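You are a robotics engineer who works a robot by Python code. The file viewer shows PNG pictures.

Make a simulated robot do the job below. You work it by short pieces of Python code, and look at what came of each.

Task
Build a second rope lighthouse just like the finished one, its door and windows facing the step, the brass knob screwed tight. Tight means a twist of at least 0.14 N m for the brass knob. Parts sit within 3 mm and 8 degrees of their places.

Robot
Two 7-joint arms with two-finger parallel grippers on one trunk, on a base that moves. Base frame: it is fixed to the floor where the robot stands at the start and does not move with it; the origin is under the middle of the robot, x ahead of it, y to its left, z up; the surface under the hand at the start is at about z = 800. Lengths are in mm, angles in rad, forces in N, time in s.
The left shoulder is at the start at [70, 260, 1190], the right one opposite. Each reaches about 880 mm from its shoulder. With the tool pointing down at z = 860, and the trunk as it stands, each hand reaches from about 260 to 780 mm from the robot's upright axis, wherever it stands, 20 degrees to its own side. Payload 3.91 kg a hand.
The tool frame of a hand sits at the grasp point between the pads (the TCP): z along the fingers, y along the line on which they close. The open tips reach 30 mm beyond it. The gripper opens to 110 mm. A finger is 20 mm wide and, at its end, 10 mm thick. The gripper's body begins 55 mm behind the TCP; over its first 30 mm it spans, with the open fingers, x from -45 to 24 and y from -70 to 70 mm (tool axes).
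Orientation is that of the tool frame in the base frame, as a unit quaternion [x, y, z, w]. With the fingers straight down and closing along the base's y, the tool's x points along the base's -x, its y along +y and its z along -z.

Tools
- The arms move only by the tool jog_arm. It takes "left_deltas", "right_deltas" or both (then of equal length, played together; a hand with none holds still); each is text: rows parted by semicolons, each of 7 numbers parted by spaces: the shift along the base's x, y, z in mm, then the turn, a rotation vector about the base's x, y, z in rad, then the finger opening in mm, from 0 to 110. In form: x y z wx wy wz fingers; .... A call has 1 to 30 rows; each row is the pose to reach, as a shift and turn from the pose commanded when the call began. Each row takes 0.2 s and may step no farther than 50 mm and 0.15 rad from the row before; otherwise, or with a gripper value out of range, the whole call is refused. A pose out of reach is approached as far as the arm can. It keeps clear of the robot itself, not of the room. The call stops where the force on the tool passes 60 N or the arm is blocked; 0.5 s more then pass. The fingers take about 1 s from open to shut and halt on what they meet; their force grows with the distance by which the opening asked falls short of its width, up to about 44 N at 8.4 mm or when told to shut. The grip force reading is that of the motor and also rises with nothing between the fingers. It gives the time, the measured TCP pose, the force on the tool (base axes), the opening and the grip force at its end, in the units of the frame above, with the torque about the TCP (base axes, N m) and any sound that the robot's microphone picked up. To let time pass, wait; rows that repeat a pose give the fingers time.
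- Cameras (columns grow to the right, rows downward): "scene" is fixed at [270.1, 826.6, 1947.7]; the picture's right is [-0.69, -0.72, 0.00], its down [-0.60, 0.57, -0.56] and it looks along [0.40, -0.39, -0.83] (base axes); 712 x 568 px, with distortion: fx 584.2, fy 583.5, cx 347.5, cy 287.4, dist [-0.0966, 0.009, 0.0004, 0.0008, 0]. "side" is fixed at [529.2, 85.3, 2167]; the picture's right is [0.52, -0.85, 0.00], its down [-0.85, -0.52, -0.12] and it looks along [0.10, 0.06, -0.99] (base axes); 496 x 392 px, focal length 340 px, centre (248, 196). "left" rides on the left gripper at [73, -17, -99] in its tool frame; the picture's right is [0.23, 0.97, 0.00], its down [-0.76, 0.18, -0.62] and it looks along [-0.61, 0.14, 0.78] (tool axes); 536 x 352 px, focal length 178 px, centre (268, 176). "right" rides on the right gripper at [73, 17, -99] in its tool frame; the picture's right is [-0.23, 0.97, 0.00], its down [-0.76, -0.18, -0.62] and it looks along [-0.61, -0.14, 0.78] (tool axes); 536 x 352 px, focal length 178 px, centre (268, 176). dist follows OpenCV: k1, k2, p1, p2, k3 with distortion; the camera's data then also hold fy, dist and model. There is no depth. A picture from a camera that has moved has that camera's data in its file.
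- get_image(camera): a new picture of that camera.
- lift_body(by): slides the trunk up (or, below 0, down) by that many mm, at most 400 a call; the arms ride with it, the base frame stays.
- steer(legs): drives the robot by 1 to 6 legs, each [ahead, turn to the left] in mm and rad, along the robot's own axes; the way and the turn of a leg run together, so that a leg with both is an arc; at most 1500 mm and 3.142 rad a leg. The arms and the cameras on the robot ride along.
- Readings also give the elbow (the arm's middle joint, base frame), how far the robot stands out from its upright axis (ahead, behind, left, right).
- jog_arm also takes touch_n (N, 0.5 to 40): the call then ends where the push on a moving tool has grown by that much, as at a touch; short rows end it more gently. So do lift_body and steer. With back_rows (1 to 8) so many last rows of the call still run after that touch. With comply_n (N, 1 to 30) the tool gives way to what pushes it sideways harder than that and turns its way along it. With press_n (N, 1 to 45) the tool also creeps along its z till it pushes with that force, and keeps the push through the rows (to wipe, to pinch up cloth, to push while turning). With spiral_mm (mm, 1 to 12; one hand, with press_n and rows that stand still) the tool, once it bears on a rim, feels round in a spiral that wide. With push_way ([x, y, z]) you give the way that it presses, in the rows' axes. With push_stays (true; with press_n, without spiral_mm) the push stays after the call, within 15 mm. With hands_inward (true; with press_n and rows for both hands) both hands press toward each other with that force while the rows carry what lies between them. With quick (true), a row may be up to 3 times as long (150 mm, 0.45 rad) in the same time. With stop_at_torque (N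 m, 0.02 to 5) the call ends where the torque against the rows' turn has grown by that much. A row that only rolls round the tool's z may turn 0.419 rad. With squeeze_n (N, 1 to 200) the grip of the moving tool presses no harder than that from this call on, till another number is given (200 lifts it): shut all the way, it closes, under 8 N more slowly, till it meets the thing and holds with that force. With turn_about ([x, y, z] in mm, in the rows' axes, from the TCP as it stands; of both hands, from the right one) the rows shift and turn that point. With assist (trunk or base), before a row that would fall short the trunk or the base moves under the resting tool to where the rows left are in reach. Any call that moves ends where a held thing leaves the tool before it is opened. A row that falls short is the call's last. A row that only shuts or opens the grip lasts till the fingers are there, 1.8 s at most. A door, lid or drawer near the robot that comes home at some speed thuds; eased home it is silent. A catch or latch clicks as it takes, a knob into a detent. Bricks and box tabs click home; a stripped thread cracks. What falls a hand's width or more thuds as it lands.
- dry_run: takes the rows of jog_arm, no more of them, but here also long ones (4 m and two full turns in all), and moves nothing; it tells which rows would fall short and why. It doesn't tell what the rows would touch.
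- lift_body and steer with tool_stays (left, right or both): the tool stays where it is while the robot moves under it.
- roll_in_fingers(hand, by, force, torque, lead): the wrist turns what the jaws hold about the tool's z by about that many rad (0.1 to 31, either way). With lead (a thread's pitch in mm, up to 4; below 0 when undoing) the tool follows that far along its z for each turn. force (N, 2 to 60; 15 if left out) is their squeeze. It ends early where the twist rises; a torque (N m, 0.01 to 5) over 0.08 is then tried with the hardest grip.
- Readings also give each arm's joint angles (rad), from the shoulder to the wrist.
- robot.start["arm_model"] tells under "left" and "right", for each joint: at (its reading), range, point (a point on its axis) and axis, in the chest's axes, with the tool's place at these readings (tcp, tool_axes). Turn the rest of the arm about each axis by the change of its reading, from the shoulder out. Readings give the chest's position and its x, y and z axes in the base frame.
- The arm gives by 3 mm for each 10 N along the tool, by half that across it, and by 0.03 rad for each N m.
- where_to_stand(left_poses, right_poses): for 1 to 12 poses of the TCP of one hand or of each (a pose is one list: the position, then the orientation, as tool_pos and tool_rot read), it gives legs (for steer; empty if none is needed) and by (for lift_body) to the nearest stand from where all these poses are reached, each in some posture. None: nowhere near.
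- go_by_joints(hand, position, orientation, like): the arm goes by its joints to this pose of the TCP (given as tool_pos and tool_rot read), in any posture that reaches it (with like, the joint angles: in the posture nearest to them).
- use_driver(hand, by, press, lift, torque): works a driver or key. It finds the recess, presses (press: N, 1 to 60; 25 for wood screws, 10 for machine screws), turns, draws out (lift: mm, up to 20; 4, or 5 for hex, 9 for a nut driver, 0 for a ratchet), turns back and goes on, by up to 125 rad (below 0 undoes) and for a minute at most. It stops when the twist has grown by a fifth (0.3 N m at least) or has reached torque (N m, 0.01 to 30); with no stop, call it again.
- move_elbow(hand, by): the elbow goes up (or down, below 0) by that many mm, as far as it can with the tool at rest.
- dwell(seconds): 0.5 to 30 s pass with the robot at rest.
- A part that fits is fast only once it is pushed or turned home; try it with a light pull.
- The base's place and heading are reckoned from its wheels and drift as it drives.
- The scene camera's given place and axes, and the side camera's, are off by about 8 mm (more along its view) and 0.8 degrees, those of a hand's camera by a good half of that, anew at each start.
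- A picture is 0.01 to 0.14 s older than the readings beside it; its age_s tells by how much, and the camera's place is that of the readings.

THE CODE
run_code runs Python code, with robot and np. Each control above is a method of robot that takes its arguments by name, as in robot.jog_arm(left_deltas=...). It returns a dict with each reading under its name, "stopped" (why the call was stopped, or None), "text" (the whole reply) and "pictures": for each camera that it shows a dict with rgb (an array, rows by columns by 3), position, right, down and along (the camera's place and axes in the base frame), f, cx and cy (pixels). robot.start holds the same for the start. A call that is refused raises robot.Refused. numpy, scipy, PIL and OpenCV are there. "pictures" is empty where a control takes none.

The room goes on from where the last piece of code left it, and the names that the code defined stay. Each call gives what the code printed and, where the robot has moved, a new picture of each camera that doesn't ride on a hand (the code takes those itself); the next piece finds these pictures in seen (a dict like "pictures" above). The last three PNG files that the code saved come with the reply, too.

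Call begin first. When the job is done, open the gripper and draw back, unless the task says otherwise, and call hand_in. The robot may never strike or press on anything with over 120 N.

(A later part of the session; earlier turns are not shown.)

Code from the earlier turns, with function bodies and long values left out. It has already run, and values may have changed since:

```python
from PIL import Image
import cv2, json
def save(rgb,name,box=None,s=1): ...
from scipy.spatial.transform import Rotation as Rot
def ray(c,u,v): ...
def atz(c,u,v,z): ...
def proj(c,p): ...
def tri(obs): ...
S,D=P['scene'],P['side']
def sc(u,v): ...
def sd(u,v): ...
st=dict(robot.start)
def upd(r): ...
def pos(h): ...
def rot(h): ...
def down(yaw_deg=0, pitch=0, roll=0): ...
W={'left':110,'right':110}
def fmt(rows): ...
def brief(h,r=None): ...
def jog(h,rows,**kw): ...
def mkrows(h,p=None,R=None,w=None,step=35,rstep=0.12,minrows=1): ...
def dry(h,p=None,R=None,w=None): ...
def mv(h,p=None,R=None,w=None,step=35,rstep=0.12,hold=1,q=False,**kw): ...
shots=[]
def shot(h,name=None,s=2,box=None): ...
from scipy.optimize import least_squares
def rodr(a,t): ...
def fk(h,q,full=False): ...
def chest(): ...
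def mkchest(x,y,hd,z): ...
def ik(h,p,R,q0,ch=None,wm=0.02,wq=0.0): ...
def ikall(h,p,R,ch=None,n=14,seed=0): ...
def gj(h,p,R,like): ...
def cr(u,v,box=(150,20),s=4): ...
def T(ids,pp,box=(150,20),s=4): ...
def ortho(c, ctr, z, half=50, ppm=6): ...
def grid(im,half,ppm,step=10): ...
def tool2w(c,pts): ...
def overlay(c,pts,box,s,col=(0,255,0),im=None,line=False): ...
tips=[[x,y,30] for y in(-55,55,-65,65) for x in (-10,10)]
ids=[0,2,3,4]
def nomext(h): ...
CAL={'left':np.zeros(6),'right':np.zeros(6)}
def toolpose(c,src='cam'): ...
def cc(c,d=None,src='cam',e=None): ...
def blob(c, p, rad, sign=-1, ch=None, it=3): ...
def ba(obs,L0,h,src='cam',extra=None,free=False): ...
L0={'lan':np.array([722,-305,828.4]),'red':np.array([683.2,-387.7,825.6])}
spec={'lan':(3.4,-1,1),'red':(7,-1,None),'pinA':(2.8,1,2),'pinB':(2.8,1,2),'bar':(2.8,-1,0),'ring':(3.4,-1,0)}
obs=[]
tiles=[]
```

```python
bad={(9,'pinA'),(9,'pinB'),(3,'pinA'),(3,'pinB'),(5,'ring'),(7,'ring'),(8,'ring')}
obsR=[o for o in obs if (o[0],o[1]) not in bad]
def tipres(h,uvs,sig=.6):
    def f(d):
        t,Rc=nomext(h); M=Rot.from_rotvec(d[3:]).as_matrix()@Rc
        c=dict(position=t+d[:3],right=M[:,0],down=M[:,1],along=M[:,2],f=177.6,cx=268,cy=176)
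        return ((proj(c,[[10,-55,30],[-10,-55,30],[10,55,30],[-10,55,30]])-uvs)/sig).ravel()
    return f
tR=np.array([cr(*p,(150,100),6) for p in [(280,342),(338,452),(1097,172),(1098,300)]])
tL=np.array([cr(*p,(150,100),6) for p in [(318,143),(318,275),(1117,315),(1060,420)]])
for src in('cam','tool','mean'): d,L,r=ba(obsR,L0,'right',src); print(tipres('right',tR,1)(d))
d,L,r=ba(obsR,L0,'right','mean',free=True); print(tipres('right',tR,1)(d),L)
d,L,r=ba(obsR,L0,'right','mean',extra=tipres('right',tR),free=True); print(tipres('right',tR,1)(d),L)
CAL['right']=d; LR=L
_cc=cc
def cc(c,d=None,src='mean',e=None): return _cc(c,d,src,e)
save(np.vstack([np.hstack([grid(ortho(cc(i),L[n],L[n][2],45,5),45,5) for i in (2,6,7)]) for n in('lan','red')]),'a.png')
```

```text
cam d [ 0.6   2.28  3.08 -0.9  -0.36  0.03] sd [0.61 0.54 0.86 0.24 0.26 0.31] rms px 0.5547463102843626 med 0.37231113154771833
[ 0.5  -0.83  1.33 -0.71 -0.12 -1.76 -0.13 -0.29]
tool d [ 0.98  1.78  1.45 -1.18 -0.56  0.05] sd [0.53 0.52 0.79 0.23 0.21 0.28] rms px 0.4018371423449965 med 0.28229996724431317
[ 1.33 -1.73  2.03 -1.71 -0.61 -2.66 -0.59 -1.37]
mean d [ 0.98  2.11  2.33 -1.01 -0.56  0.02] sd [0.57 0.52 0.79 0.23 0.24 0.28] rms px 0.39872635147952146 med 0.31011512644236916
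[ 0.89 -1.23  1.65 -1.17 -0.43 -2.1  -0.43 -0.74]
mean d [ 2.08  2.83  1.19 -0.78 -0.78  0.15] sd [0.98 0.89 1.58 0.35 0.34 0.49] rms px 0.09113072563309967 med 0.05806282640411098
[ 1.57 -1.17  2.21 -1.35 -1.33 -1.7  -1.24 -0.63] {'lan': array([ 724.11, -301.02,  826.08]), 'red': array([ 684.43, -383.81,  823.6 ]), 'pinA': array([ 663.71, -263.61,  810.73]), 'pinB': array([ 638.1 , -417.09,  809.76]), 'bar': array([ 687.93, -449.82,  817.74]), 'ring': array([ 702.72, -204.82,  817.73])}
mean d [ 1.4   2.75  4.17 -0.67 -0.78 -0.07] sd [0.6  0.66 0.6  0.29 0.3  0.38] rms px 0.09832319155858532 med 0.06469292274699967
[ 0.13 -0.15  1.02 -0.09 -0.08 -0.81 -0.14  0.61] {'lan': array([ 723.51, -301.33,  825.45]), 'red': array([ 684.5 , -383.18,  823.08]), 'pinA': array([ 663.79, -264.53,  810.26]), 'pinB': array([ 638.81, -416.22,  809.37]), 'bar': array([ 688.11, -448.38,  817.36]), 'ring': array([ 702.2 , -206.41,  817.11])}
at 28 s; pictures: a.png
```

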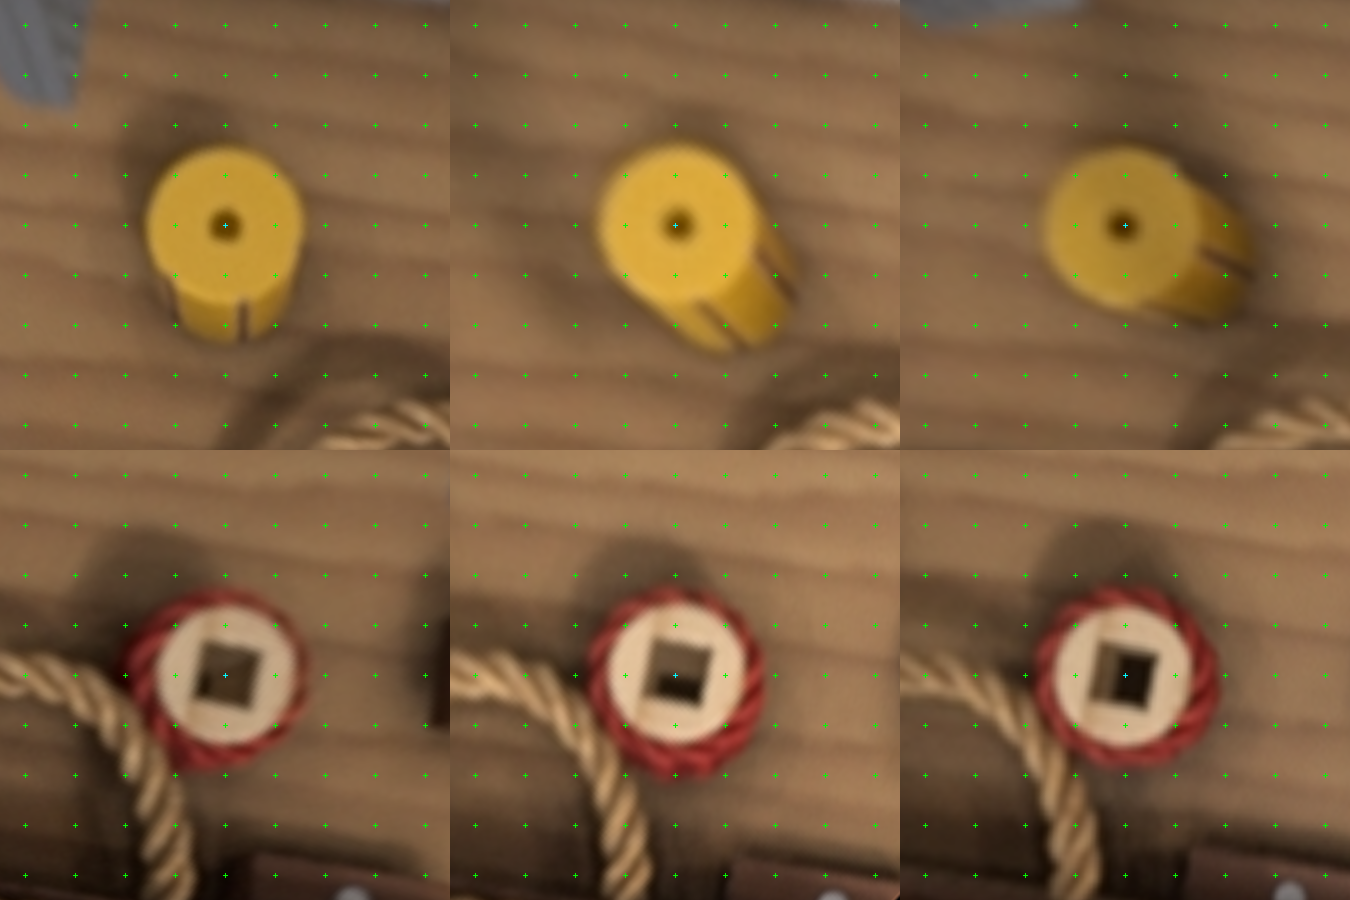

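```python
def sweep(ids,ctr,zs,half=15,ppm=2):
    out=[]
    for z in zs:
        G=[]
        for i in ids:
            g=ortho(cc(i),ctr,z,half,ppm).astype('float32').mean(2); g=cv2.GaussianBlur(g,(0,0),1)-cv2.GaussianBlur(g,(0,0),6); G.append((g/np.linalg.norm(g)).ravel())
        G=np.array(G); C=G@G.T; out.append((C.sum()-len(G))/(len(G)*(len(G)-1)))
    out=np.array(out); return zs[out.argmax()],out.max()
print(sweep([2,3,4,5,6,7,8,10],(755,-355),np.arange(785,812,.5),18))
print(sweep([2,3,4,5,6,7,8,10],(745,-420),np.arange(785,812,.5),18))
print('loop',sweep([2,3,4,5,6,7,8,10],(684,-345),np.arange(800,860,.5),6,4))
print('frame',sweep([2,3,4,5,6,7,8,10],(630,-345),np.arange(800,870,.5),6,4))
def fingers(p,R,w,z=30,th=10):
    out=[]
    for s in(-1,1): out.append(R.apply(np.array([[10,s*w/2,z],[10,s*(w/2+th),z],[-10,s*(w/2+th),z],[-10,s*w/2,z],[10,s*w/2,z]]))+p)
    return out
def drawo(im,ctr,half,ppm,pts,col=(0,255,255)):
    pts=np.array(pts); uv=np.stack([(ctr[1]+half-pts[:,1])*ppm-.5,(ctr[0]+half-pts[:,0])*ppm-.5],1)
    cv2.polylines(im,[np.round(uv*16).astype('int32')],False,col,1,cv2.LINE_AA,4); return im
p=LR['red']; ims=[]
for z in (810,835):
    im=ortho(cc(6),p,z,70,5)
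    for f_ in fingers(p,down(125),50)+fingers(p,down(125),50,th=22): drawo(im,p,70,5,f_)
    ims.append(im)
save(np.hstack(ims),'a.png')
```

```text
(np.float64(800.0), np.float32(0.8208586))
(np.float64(800.5), np.float32(0.873736))
loop (np.float64(822.5), np.float32(0.6553435))
frame (np.float64(833.0), np.float32(0.6666356))
at 28 s; pictures: a.png
```

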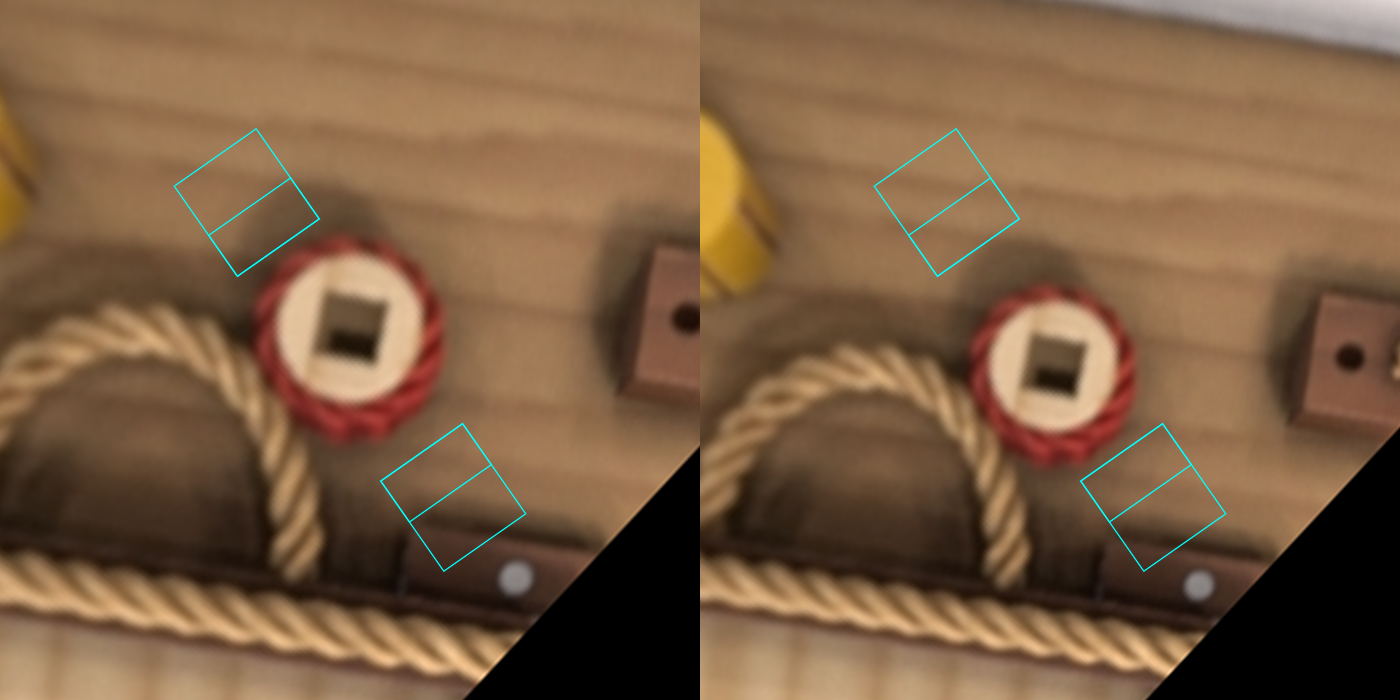

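```python
p=LR['red']
mv('right',[p[0],p[1],900],down(125),w=50)
mv('right',[p[0],p[1],865],down(125),w=50)
c=shot('right','a.png',4,(150,20,400,230))
print(blob(cc(c),p,7)[1])
mv('right',[p[0],p[1],835],down(125),step=8,touch_n=5)
c=shot('right','b.png',4,(150,20,400,230))
print(blob(cc(c),p,7)[1])
```

```text
right t 32.3 pos [ 684.3 -382.5  900.7] ypr [124.87  -0.26   0.  ] F [-0.3, 0.1, 0.7] T [0.0, 0.0, 0.01] w 50.3 g 0.0 stop None 
right t 33.3 pos [ 683.3 -384.2  863.6] ypr [124.87   0.41  -0.21] F [0.5, -0.1, 0.7] T [0.02, 0.02, 0.01] w 50.3 g 0.1 stop None 
shot 11 right
[ 684.17 -383.73  823.08]
right t 34.9 pos [ 683.3 -383.2  833.6] ypr [125.33  -0.26   0.  ] F [-0.7, 0.0, 0.4] T [0.04, 0.0, 0.0] w 50.3 g 0.0 stop None 
shot 12 right
[ 684.71 -383.54  823.08]
at 35 s; pictures: scene, side, a.png, b.png
```

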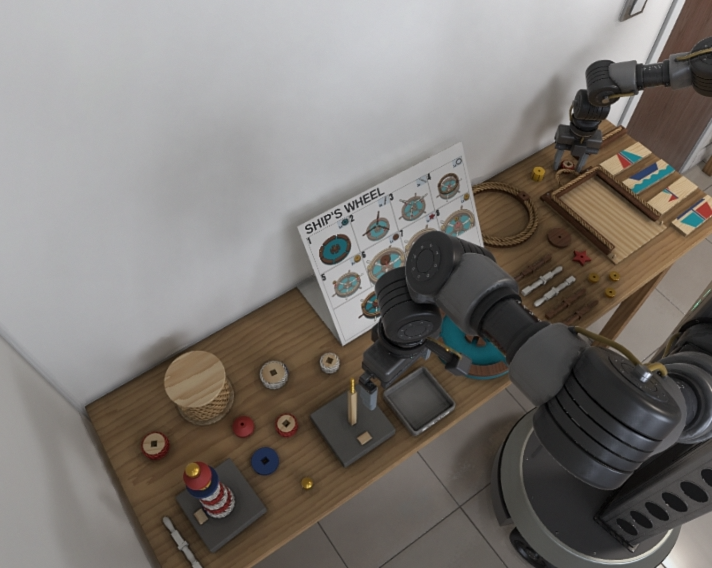

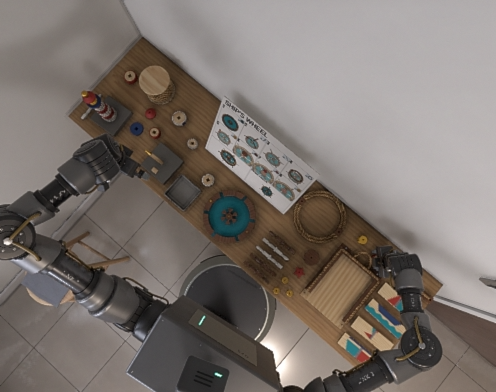

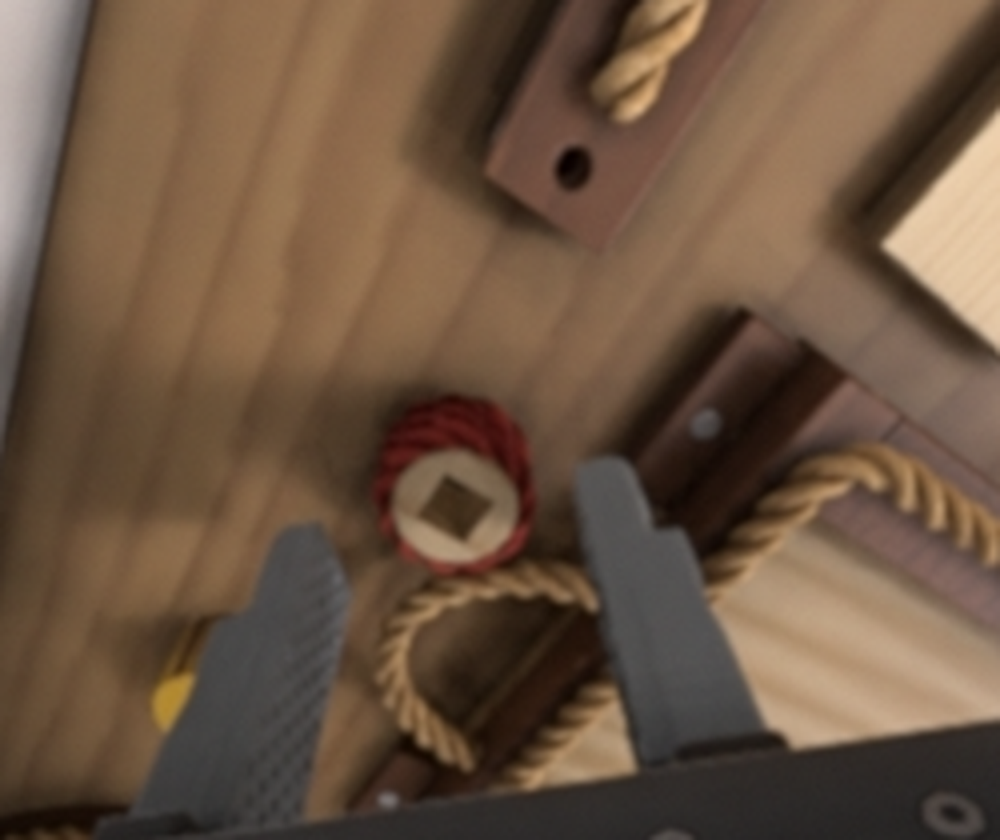

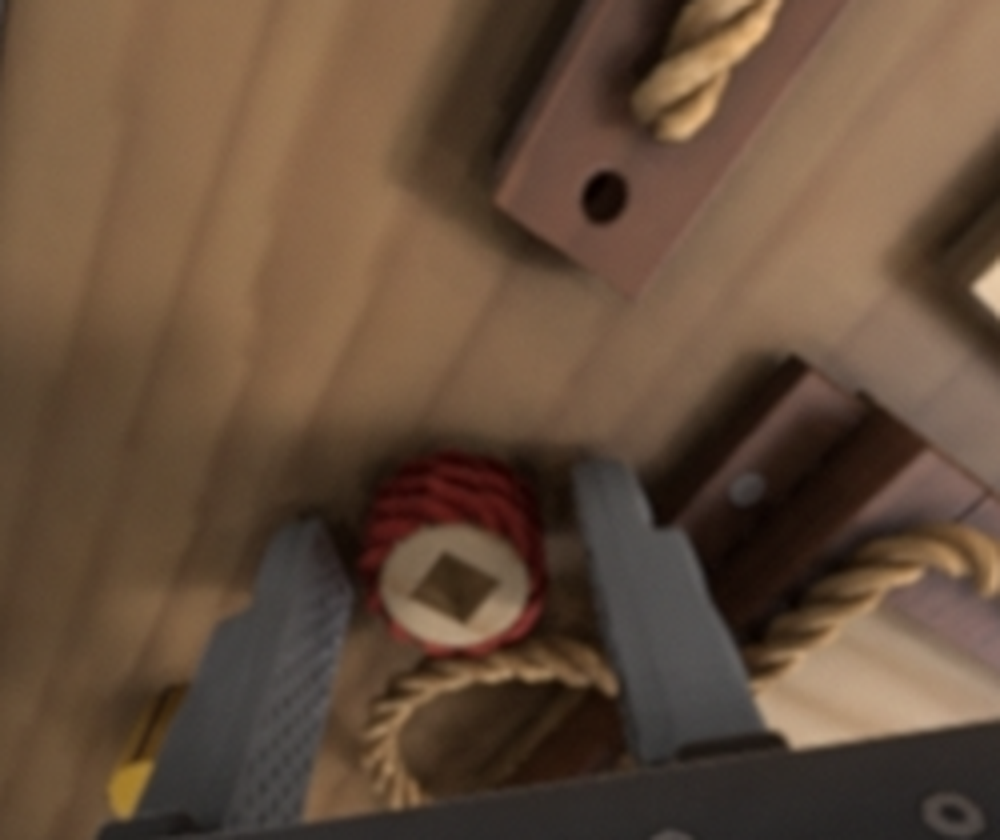

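```python
def grip(h,w,sq=None,n=1):
    kw={} if sq is None else {'squeeze_n':sq}
    r=jog(h,[[0,0,0,0,0,0,w]]*n,**kw); brief(h,r); return r
r=grip('right',0,18,2); print(r['text'])
r=jog('right',[[1,-1.5,3,0,0,0,0],[2,-3,15,0,0,0,0],[2,-3,30,0,0,0,0]],touch_n=6); brief('right',r)
if not r['stopped']:
    mv('right',pos('right')+[-30,0,90])
c=shot('right','a.png',4,(150,20,400,230))
```

```text
right t 36.5 pos [ 684.6 -382.8  834.9] ypr [125.49  -0.26   0.  ] F [0.0, 0.3, -0.1] T [-0.03, 0.02, 0.01] w 36.4 g 16.9 stop None 
time: 36.5
left_tool_pos: [500.9, 517.5, 1139.8]
left_tool_rot: [0.0, 1.0, 0.0, 0.0]
left_force: [-0.3, -0.1, -0.2]
left_mean force: [0.19, 0.08, 0.25]
left_wrist_torque: [-0.01, 0.0, 0.01]
left_width: 110.0
left_grasp_force: 0.1
left_joint angles: [-0.213, 2.32, 0.159, 1.885, -1.19, 0.649, 2.159]
left_elbow: [252.7, 533.4, 1442.1]
right_tool_pos: [684.6, -382.8, 834.9]
right_tool_rot: [0.889, -0.458, -0.002, -0.001]
right_force: [0.0, 0.3, -0.1]
right_mean force: [0.2, -0.01, 0.44]
right_wrist_torque: [-0.03, 0.02, 0.01]
right_width: 36.4
right_grasp_force: 16.9
right_joint angles: [1.663, 0.637, -2.168, 1.321, -1.059, 0.204, 0.096]
right_elbow: [488.1, -464.8, 1207.7]
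right joints allow a turn about the tool's z of: [3.142, -3.142]
trunk travel left (down, up): [-700.0, 240.0]
robot x, y, heading: [96.5, 2.2, -0.002]
stands out: [647.0, 284.0, 614.0, 547.0]
chest position: [98.3, 0.8, 1193.7]
chest axes: [[1.0, -0.0007, -0.0001], [0.0007, 1.0, 0.0], [0.0001, 0.0, 1.0]]
right t 38.2 pos [ 686.8 -387.4  864.4] ypr [125.49  -0.26   0.  ] F [0.4, 0.2, -0.5] T [0.0, 0.0, -0.01] w 36.4 g 16.6 stop None 
right t 39.5 pos [ 658.  -385.4  955.4] ypr [125.49  -0.36   0.06] F [-0.1, 0.0, 0.4] T [-0.02, 0.03, -0.02] w 36.4 g 17.0 stop None 
shot 13 right
at 40 s; pictures: scene, side, a.png
```

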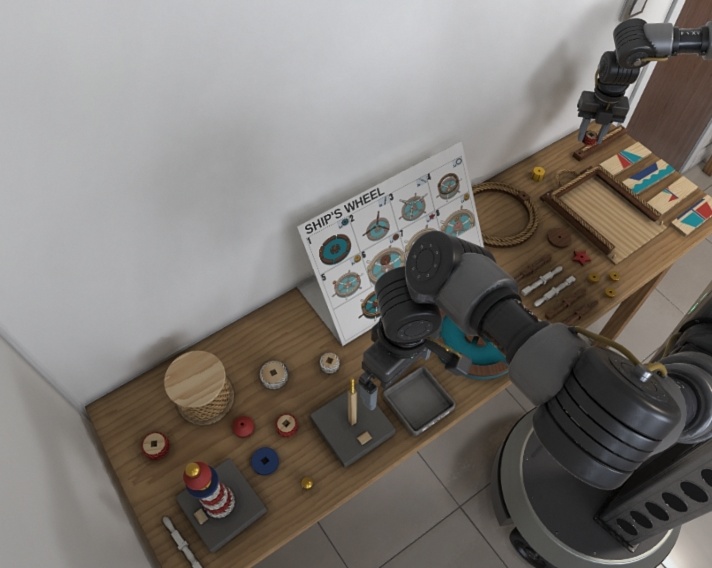

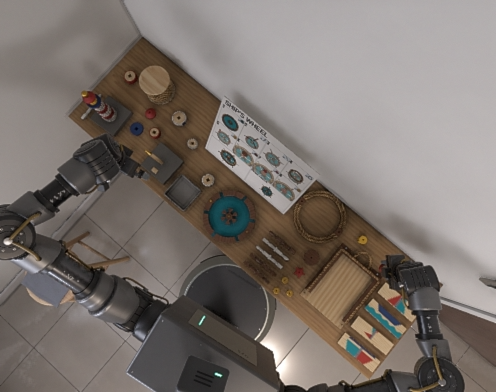

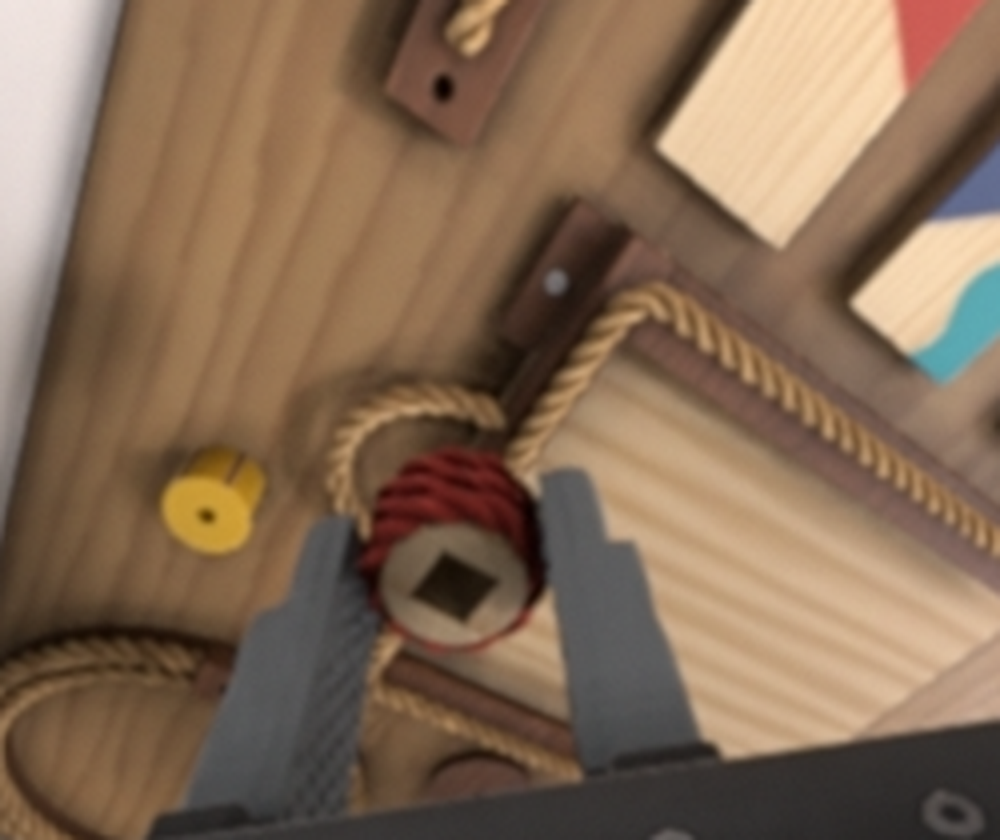

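```python
dry('right',[520,-260,1120],down(100))
dry('left',[490,370,1150],down(0))
mv('right',[520,-260,1120],down(100))
mv('left',[490,370,1150],down(0))
print(st['stands out'],st['left_joint angles'],st['right_joint angles'],st['left_elbow'],st['right_elbow'])
print(tri([(S,297,226),(D,224,97)]),tri([(S,462,142),(D,320,174)]))
```

```text
every row is in reach
every row is in reach
right t 42.0 pos [ 518.3 -261.7 1116.9] ypr [100.14   0.18  -0.15] F [-0.3, -0.8, -0.1] T [-0.03, 0.01, -0.03] w 35.7 g 17.2 stop None 
left t 43.6 pos [ 488.2  367.9 1152.3] ypr [0. 0. 0.] F [-0.1, 0.0, 0.5] T [-0.02, -0.01, 0.0] w 110.0 g 0.0 stop None 
[480.0, 284.0, 585.0, 544.0] [-0.302, 2.398, 0.571, 2.189, -1.136, 0.681, 2.716] [2.433, 0.648, -2.079, 2.196, -1.229, 0.567, 1.302] [278.1, 503.9, 1457.9] [388.2, -468.8, 1420.7]
(array([ 875.71,  390.36, 1076.59]), array([8.95, 8.95])) (array([ 805.08,  -13.88, 1090.48]), array([15.54, 15.54]))
at 44 s; pictures: scene, side
```

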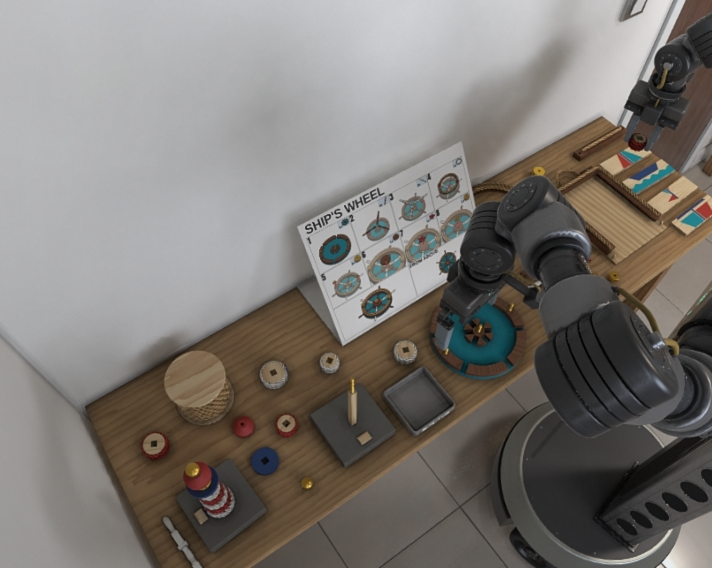

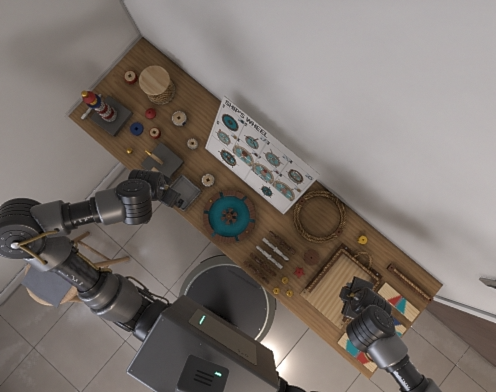

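```python
def goto(x,y,hd,back=False,**kw):
    x0,y0,h0=st['robot x, y, heading']; a=np.arctan2(y-y0,x-x0); d=np.hypot(x-x0,y-y0)
    if back: a=a+np.pi; d=-d
    wr=lambda t:(t+np.pi)%(2*np.pi)-np.pi
    legs=[[0,float(wr(a-h0))],[float(d),0],[0,float(wr(np.radians(hd)-a))]]
    print(legs); r=upd(robot.steer(legs=legs,**kw)); print(r['stopped'],st['robot x, y, heading'],st['chest position']); brief('left',r); brief('right',r); return r
r=goto(195,300,-8)
c=shot('left','a.png'); c=shot('right','b.png')
```

```text
[[0, 1.253364550377726], [313.6671643637568, 0], [0, -1.3909908905372723]]
None [196.0, 302.0, -0.159] [197.0, 300.4, 1190.4]
left t 52.5 pos [ 639.3  602.  1152.6] ypr [-9.18  0.    0.  ] F [0.0, 0.0, -0.8] T [-0.01, 0.0, 0.0] w 110.0 g 0.0 stop None 
right t 52.5 pos [ 569.7  -24.3 1117.5] ypr [90.49  0.24 -0.08] F [-0.4, -0.5, 0.3] T [-0.01, 0.02, 0.0] w 35.7 g 17.0 stop None 
shot 14 left
shot 15 right
at 53 s; pictures: scene, side, a.png, b.png
```

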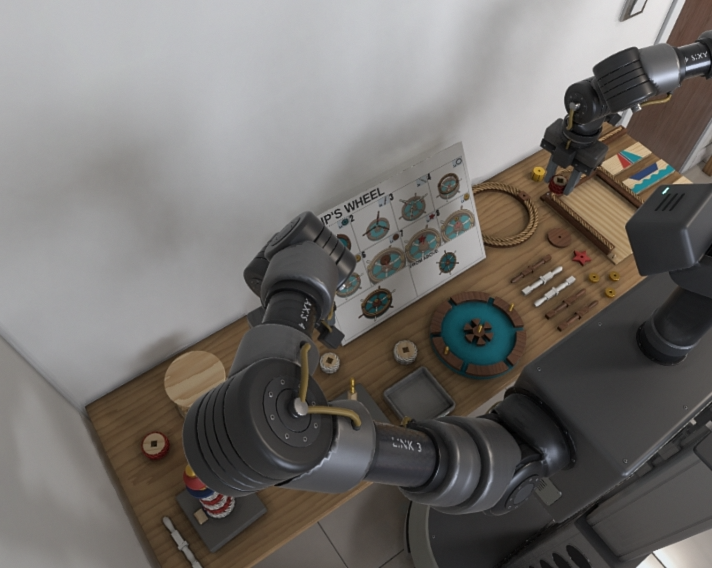

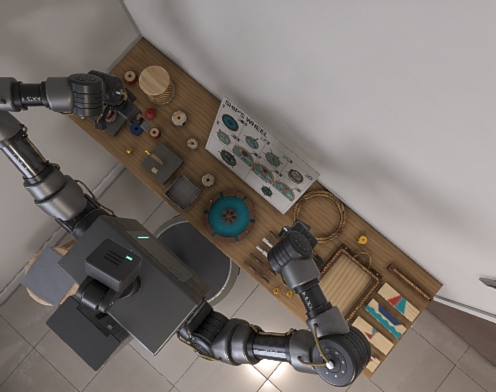

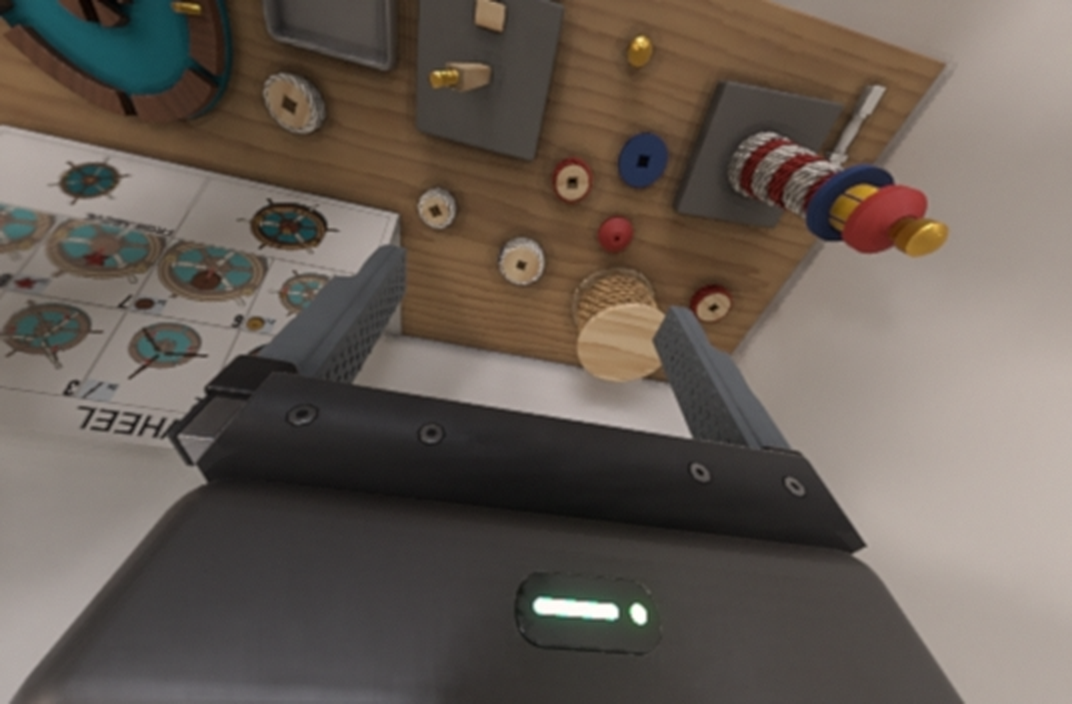

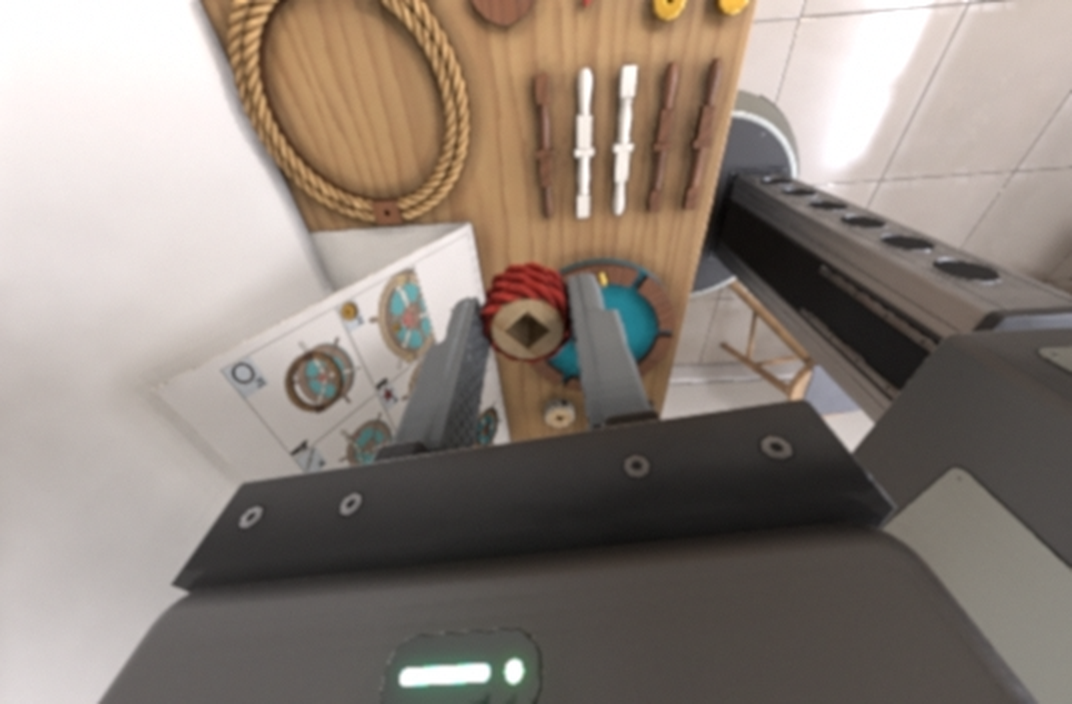

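```python
idsL=[14]
for p,R in [([720,620,1110],down(-9)),([740,640,1110],down(-60)),([700,660,1110],down(-120)),([740,620,1110],down(-180))]:
    rows=mkrows('left',p,R,step=50,rstep=.15); t=robot.dry_run(left_deltas=fmt(rows))['text']; print(t)
    if 'every row' not in t: continue
    mv('left',p,R); idsL.append(shot('left')['id']); print(st['left_joint angles'],st['left_elbow'])
save(np.vstack([np.hstack([shots[i]['rgb'][:230] for i in idsL[k:k+2]]) for k in (1,3) if k+1<len(idsL)]),'a.png',None,1.5)
```

```text
every row is in reach
left t 54.0 pos [ 723.8  622.3 1110.2] ypr [-9.18  0.    0.  ] F [-0.4, 0.3, -0.5] T [-0.01, -0.03, 0.01] w 110.0 g 0.0 stop None 
SHORT time: 54.0
left_tool_pos: [723.8, 622.3, 1110.2]
left_tool_rot: [0.08, 0.997, 0.0, 0.0]
left_force: [-0.4, 0.3, -0.5]
left_wrist_torque: [-0.01, -0.03, 0.01]
left_width: 110.0
left_grasp_force: 0.0
left_joint angles: [-0.545, 2.419, 0.552, 1.913, -1.134, 0.588, 2.508]
left_elbow: [515.7, 752.8, 1430.6]
right_tool_pos: [570.0, -24.2, 1117.4]
right_tool_rot: [0.71, -0.704, 0.002, 0.001]
right_force: [-0.1, -0.3, -0.1]
right_wrist_torque: [0.0, 0.01, -0.02]
right_width: 35.7
right_grasp_force: 18.0
right_joint angles: [2.429, 0.649, -2.075, 2.194, -1.232, 0.567, 1.302]
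right_elbow: [405.0, -208.6
shot 16 left
[-0.545, 2.419, 0.552, 1.913, -1.134, 0.588, 2.508] [515.7, 752.8, 1430.6]
every row is in reach
left t 55.9 pos [ 737.5  636.8 1109.4] ypr [-59.75   0.16   0.04] F [0.5, -0.4, -0.4] T [0.0, 0.0, 0.02] w 110.0 g 0.1 stop None 
SHORT time: 55.9
left_tool_pos: [737.5, 636.8, 1109.4]
left_tool_rot: [0.498, 0.867, 0.001, -0.001]
left_force: [0.5, -0.4, -0.4]
left_wrist_torque: [0.0, 0.0, 0.02]
left_width: 110.0
left_grasp_force: 0.1
left_joint angles: [-0.546, 2.436, 0.492, 1.843, -1.112, 0.609, 1.557]
left_elbow: [519.6, 749.1, 1426.7]
right_tool_pos: [569.9, -24.5, 1117.3]
right_tool_rot: [0.71, -0.704, 0.002, 0.001]
right_force: [0.3, -0.7, 0.2]
right_wrist_torque: [0.0, 0.01, 0.0]
right_width: 35.7
right_grasp_force: 17.1
right_joint angles: [2.431, 0.649, -2.075, 2.194, -1.232, 0.567, 1.3]
right_elbow: [406.5, -209.5, 14
shot 17 left
[-0.546, 2.436, 0.492, 1.843, -1.112, 0.609, 1.557] [519.6, 749.1, 1426.7]
every row is in reach
left t 58.3 pos [ 699.3  661.4 1109.7] ypr [-120.16   -0.06    0.1 ] F [-0.3, 0.3, 0.3] T [0.01, -0.01, -0.02] w 110.0 g 0.1 stop None 
shot 18 left
[-0.405, 2.393, 0.36, 1.977, -1.059, 0.593, 0.522] [482.3, 770.4, 1438.2]
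every row is in reach
left t 60.6 pos [ 741.   618.9 1109.5] ypr [-180.     -0.46   -0.23] F [-0.1, -0.4, -0.5] T [0.02, 0.0, -0.01] w 110.0 g 0.0 stop None 
shot 19 left
[-0.602, 2.438, 0.595, 1.833, -1.173, 0.602, -0.517] [532.5, 743.3, 1423.6]
at 61 s; pictures: scene, side, a.png
```

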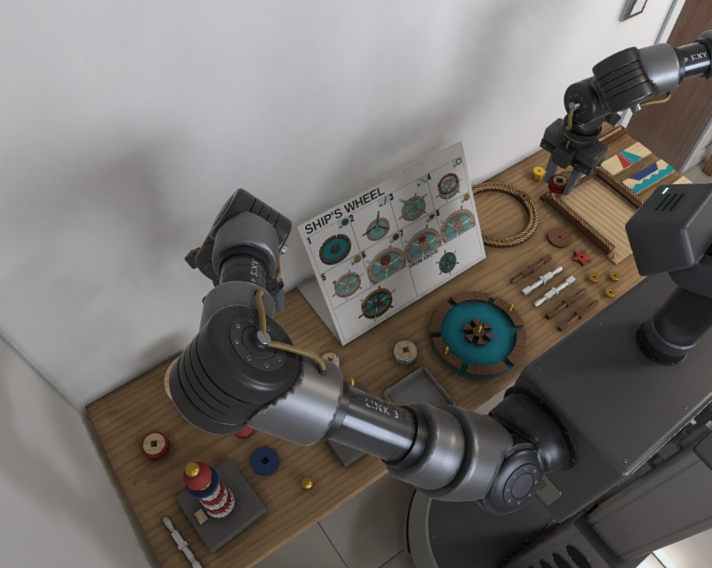

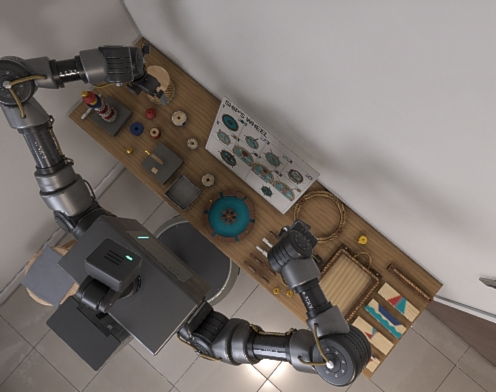

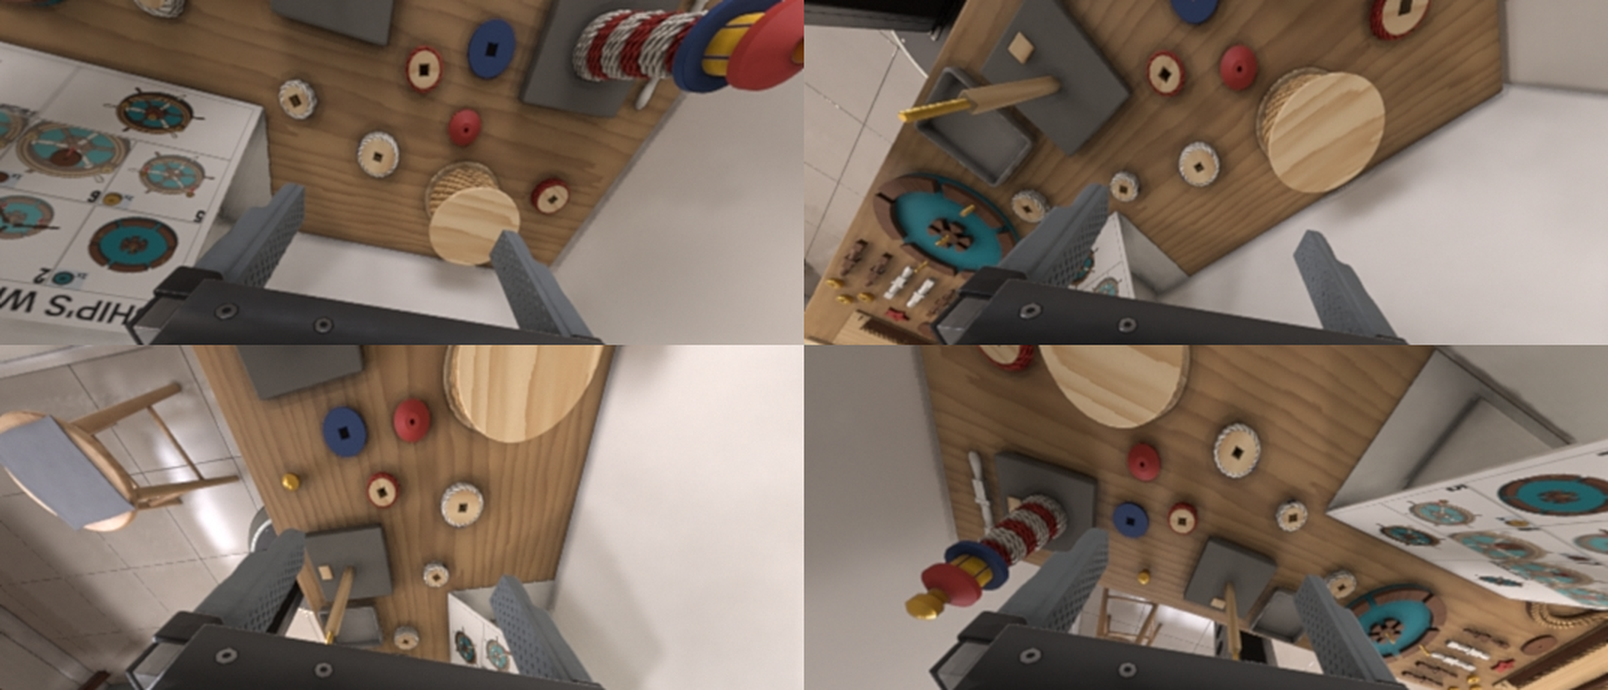

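```python
def m2(u,v): return (u/2-.25,v/2-.25)
def g15(u,v): return ((u%804)/1.5-.17,(v%345)/1.5-.17)
man={'W1':[(14,m2(521,265)),(16,g15(378,157)),(17,g15(1198,167)),(18,g15(462,508)),(19,g15(1237,453))],
'W3':[(14,m2(436,210)),(16,g15(295,101)),(17,g15(1123,188)),(18,g15(435,576)),(19,g15(1293,518))],
'W2':[(14,m2(289,104)),(17,g15(1028,207)),(18,g15(405,639)),(19,g15(1342,585))],
'R2':[(14,m2(572,183)),(16,g15(424,70)),(17,g15(1165,75)),(18,g15(382,492)),(19,g15(1182,521))],
'R1':[(14,m2(712,307)),(16,g15(552,199)),(17,g15(1405,5))],
'blue':[(14,m2(643,161)),(16,g15(492,49)),(18,g15(344,433)),(19,g15(1130,521))],
'roof':[(14,m2(616,238)),(16,g15(465,130)),(17,g15(1238,69)),(18,g15(411,422)),(19,g15(1143,463))],
'knob':[(14,m2(640,51)),(18,g15(290,482)),(19,g15(1144,577))],
'tip':[(14,m2(437,79)),(17,g15(903,116)),(18,g15(330,641))],
'fknob':[(14,m2(925,238)),(19,g15(922,606))],
'spool':[(14,m2(620,342)),(16,g15(474,226)),(17,g15(1326,132))],
'step':[(14,m2(490,15)),(17,g15(1021,47)),(18,g15(325,573)),(19,g15(1218,604))],
'signcorner':[(14,m2(398,213)),(16,g15(262,106)),(17,g15(1115,212)),(18,g15(448,593)),(19,g15(1326,512))],
'tcorner':[(14,m2(735,357)),(16,g15(553,268)),(17,g15(1503,90))]}
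L0={}
for n,o in man.items():
    L0[n],e=tri([(cc(i),*uv) for i,uv in o]); print(n,L0[n],e)
obsL=[(i,n,np.array(uv)) for n,o in man.items() for i,uv in o]
d,L,r=ba(obsL,L0,'left','mean',extra=tipres('left',tL),free=True); print(tipres('left',tL,1)(d)); CAL['left']=d; LL=L
for n in L: print(n,L[n])
print(atz(cc(14),*m2(943,63),800),atz(cc(14),*m2(955,60),800))
```

```text
W1 [766.27 588.86 819.42] [2.08 1.56 0.4  1.   2.49]
W3 [705.02 484.27 814.83] [2.39 1.16 0.71 1.14 3.96]
W2 [609.72 343.05 804.88] [1.22 0.97 1.88 3.69]
R2 [663.7  642.1  817.87] [2.02 1.45 1.27 0.88 2.67]
R1 [814.6  867.29 810.7 ] [0.3  0.36 0.14]
blue [638.62 720.51 802.53] [2.1  1.92 1.72 2.63]
roof [724.95 706.36 810.14] [2.1  1.3  0.08 0.33 2.93]
knob [545.67 690.18 809.68] [3.59 0.73 2.88]
tip [ 572.79  541.56 1003.9 ] [ 0.83 14.67 14.03]
fknob [ 628.68  835.5  1037.88] [2.26 2.26]
spool [837.59 731.3  873.38] [5.04 2.08 3.01]
step [532.03 552.15 825.93] [2.06 1.63 0.8  2.39]
signcorner [718.66 430.93 796.34] [3.5  1.87 1.61 1.02 3.02]
tcorner [850.72 840.75 936.57] [38.17 11.99 30.75]
mean d [ 0.36 -1.3  -1.33  0.03 -0.43  0.33] sd [0.59 0.52 0.63 0.14 0.28 0.41] rms px 2.6834312844303776 med 0.2270149986131571
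[ 0.17  0.08  0.19  0.71 -0.05 -0.56 -0.5   0.34]
W1 [765.04 588.32 824.82]
W3 [703.92 484.87 820.99]
W2 [609.64 346.94 813.54]
R2 [663.54 641.35 823.17]
R1 [813.09 862.34 817.47]
blue [639.02 719.23 808.11]
roof [724.56 704.94 815.09]
knob [546.96 689.95 816.78]
tip [ 573.06  545.06 1028.66]
fknob [ 630.05  835.   1040.14]
spool [836.49 730.69 876.24]
step [532.84 552.92 831.7 ]
signcorner [717.17 431.92 802.19]
tcorner [947.22 917.08 822.86]
[535.4  994.83 800.  ] [ 532.46 1004.8   800.  ]
at 61 s; pictures: none, as the robot has not moved
```

```python
def boxpts(x,y,z,s=10):
    g=np.meshgrid(*[np.linspace(a,b,max(2,int(abs(b-a)/s)+1)) for a,b in(x,y,z)]); return np.stack([k.ravel() for k in g],1)
def handpts(h,w):
    s=1 if h=='right' else -1; parts={}
    f=[]
    for k in(-1,1): f+= [boxpts((-10,10),(k*w/2,k*(w/2+10)),(5,30),7),boxpts((-10,10),(k*w/2,k*(w/2+20)),(-55,5))]
    f=np.vstack(f); parts['fing']=np.c_[f,np.zeros(len(f))]
    b=np.vstack([boxpts((-45,24),(-70,70),(-85,-55),7),boxpts((-45,35),(-60,60),(-125,-85),12)]); parts['body']=np.c_[b,np.zeros(len(b))]
    parts['cam']=np.array([[82,19*s,-111,30],[65,15*s,-125,14],[48,11*s,-135,14]],float)
    parts['wrist']=np.array([[0,0,-135,50],[0,0,-160,52],[0,0,-190,60]],float)
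    return parts
def sd_cyl(P,c,r,z1): 
    a=np.hypot(P[:,0]-c[0],P[:,1]-c[1])-r; b=P[:,2]-z1
    return np.where((a>0)&(b>0),np.hypot(a,b),np.maximum(a,b))
def sd_box(P,c,yaw,hx,hy,z1):
    Q=Rot.from_euler('z',-yaw,degrees=True).apply(P-np.r_[c[:2],0]); d=np.stack([np.abs(Q[:,0])-hx,np.abs(Q[:,1])-hy,Q[:,2]-z1],1)
    return np.linalg.norm(np.maximum(d,0),axis=1)+np.minimum(d.max(1),0)
def sd_sign(P):
    a=np.radians(-9); Q=Rot.from_euler('z',-a).apply(P-np.array([717,432,800])); n=np.array([-280,140])/np.hypot(280,140)
    d=np.stack([Q[:,0]*n[0]+Q[:,2]*n[1],np.maximum(Q[:,1]-5,-455-Q[:,1]),Q[:,2]-295],1)
    return np.linalg.norm(np.maximum(d,0),axis=1)+np.minimum(d.max(1),0)
OB={'post':('c',[573,545],9,1035),'plate':('b',[573,545],-15,60,60,822),'fin':('c',[630,835],32,1058),'fplate':('b',[630,835],-9,60,60,822),'spool':('c',[836,731],56,882),
 'W1':('c',[765,588],29,826),'W2':('c',[610,347],25,826),'W3':('c',[704,485],21,826),'R1':('c',[813,862],27,826),'R2':('c',[663,641],23,826),'blue':('c',[639,719],28,810),'roof':('c',[724,705],22,820),'knob':('c',[547,690],11,826),
 'tray':('b',[535,410],-9,55,55,822),'jig':('c',[590,190],115,850)}
OFF=np.zeros(3) # shift of odometry frame since these were measured
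def dists(P):
    P=P-OFF; out={}
    for n,o in OB.items(): out[n]=sd_cyl(P,*o[1:]) if o[0]=='c' else sd_box(P,np.array(o[1],float),*o[2:])
    out['sign']=sd_sign(P)
    ex=np.array([np.cos(np.radians(-9)),np.sin(np.radians(-9)),0]); ey=np.array([-ex[1],ex[0],0]); Q=P-np.array([535,995,800])
    out['lwall']=-(Q@ey); out['bwall']=440-Q@ex
    a=-(Q@ex); b=Q[:,2]; out['table']=np.where((a>0)&(b>0),np.hypot(a,b),np.maximum(a,b))
    return out
def armpts(h,q,ch=None):
    cp,cR=ch or chest(); p=fk(h,q,True)[2]@cR.T+cp
    return np.vstack([np.c_[np.linspace(p[4],p[3],7),[62,55,48,48,48,60,72]],np.c_[np.linspace(p[3],p[1],7),[72,60,55,55,60,65,70]]])
def clear(h,p,R,w,q=None,skip=(),k=3,ch=None):
    res=[]
    parts={n:np.c_[R.apply(v[:,:3])+p,v[:,3]] for n,v in handpts(h,w).items()}
    if q is not None: parts['arm']=armpts(h,q,ch)
    for n,v in parts.items():
        for o,d in dists(v[:,:3]).items():
            if o not in skip: res.append((round(float((d-v[:,3]).min()),1),n,o))
    return sorted(res)[:k]
def check(h,way,w=None,skip=(),q=None,start=None,verbose=True):
    # follows straight segments with own IK, returns worst clearance
    p0,Ra=start or (pos(h),rot(h)); q=np.array(st[h+'_joint angles']) if q is None else q; w=W[h] if w is None else w; worst=99
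    for p1,Rb in way:
        p1=np.array(p1,float); dr=(Rb*Ra.inv()).as_rotvec(); n=int(max(1,np.linalg.norm(p1-p0)/30,np.linalg.norm(dr)/.2)); best=[];em=0;mm=9
        for i in range(1,n+1):
            p=p0+(p1-p0)*i/n; R=Rot.from_rotvec(dr*i/n)*Ra; q,e,m,el=ik(h,p,R,q,wq=.02); em=max(em,e);mm=min(mm,m); best+=clear(h,p,R,w,q,skip)
        dd={}
        for b in sorted(best): dd.setdefault(b[1:],b[0])
        worst=min(worst,min(dd.values()))
        if verbose: print(p1,'ikerr %.1f margin %.2f'%(em,mm),q,list(dd.items())[:3])
        p0,Ra=p1,Rb
    return worst
print([atz(cc(i),*uv,800) for i,uv in [(16,g15(553,268)),(17,g15(1503,90)),(17,g15(1190,275)),(18,g15(555,580))]])
check('left',[([760,600,960],down(-180)),([750,570,920],down(-180)),([740,560,920],down(-120)),([730,580,920],down(-60)),([740,590,920],down(0))])
```

```text
[array([965.55, 936.6 , 800.  ]), array([991.94, 924.4 , 800.  ]), array([904.46, 407.98, 800.  ]), array([907.5 , 401.84, 800.  ])]
[760. 600. 960.] ikerr 0.0 margin 0.13 [-0.94  2.44  0.59  1.84 -0.94  0.31 -0.41] [(('cam', 'bwall'), 48.0), (('fing', 'spool'), 60.8), (('wrist', 'bwall'), 96.0)]
[750. 570. 920.] ikerr 0.0 margin 0.09 [-1.05  2.48  0.63  1.88 -0.89  0.22 -0.32] [(('cam', 'bwall'), 53.1), (('fing', 'W1'), 64.5), (('fing', 'spool'), 66.9)]
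[740. 560. 920.] ikerr 0.0 margin 0.09 [-1.06  2.48  0.66  1.92 -0.91  0.19  0.77] [(('cam', 'bwall'), 63.1), (('fing', 'W1'), 65.0), (('fing', 'sign'), 65.4)]
[730. 580. 920.] ikerr 0.0 margin 0.10 [-1.03  2.43  0.62  1.95 -0.9   0.18  1.79] [(('fing', 'W1'), 64.0), (('fing', 'spool'), 67.2), (('fing', 'R2'), 69.5)]
[740. 590. 920.] ikerr 0.0 margin 0.11 [-1.04  2.41  0.64  1.91 -0.93  0.19  2.79] [(('cam', 'post'), 49.9), (('fing', 'spool'), 55.0), (('fing', 'W1'), 64.0)]
at 61 s; pictures: none, as the robot has not moved
```

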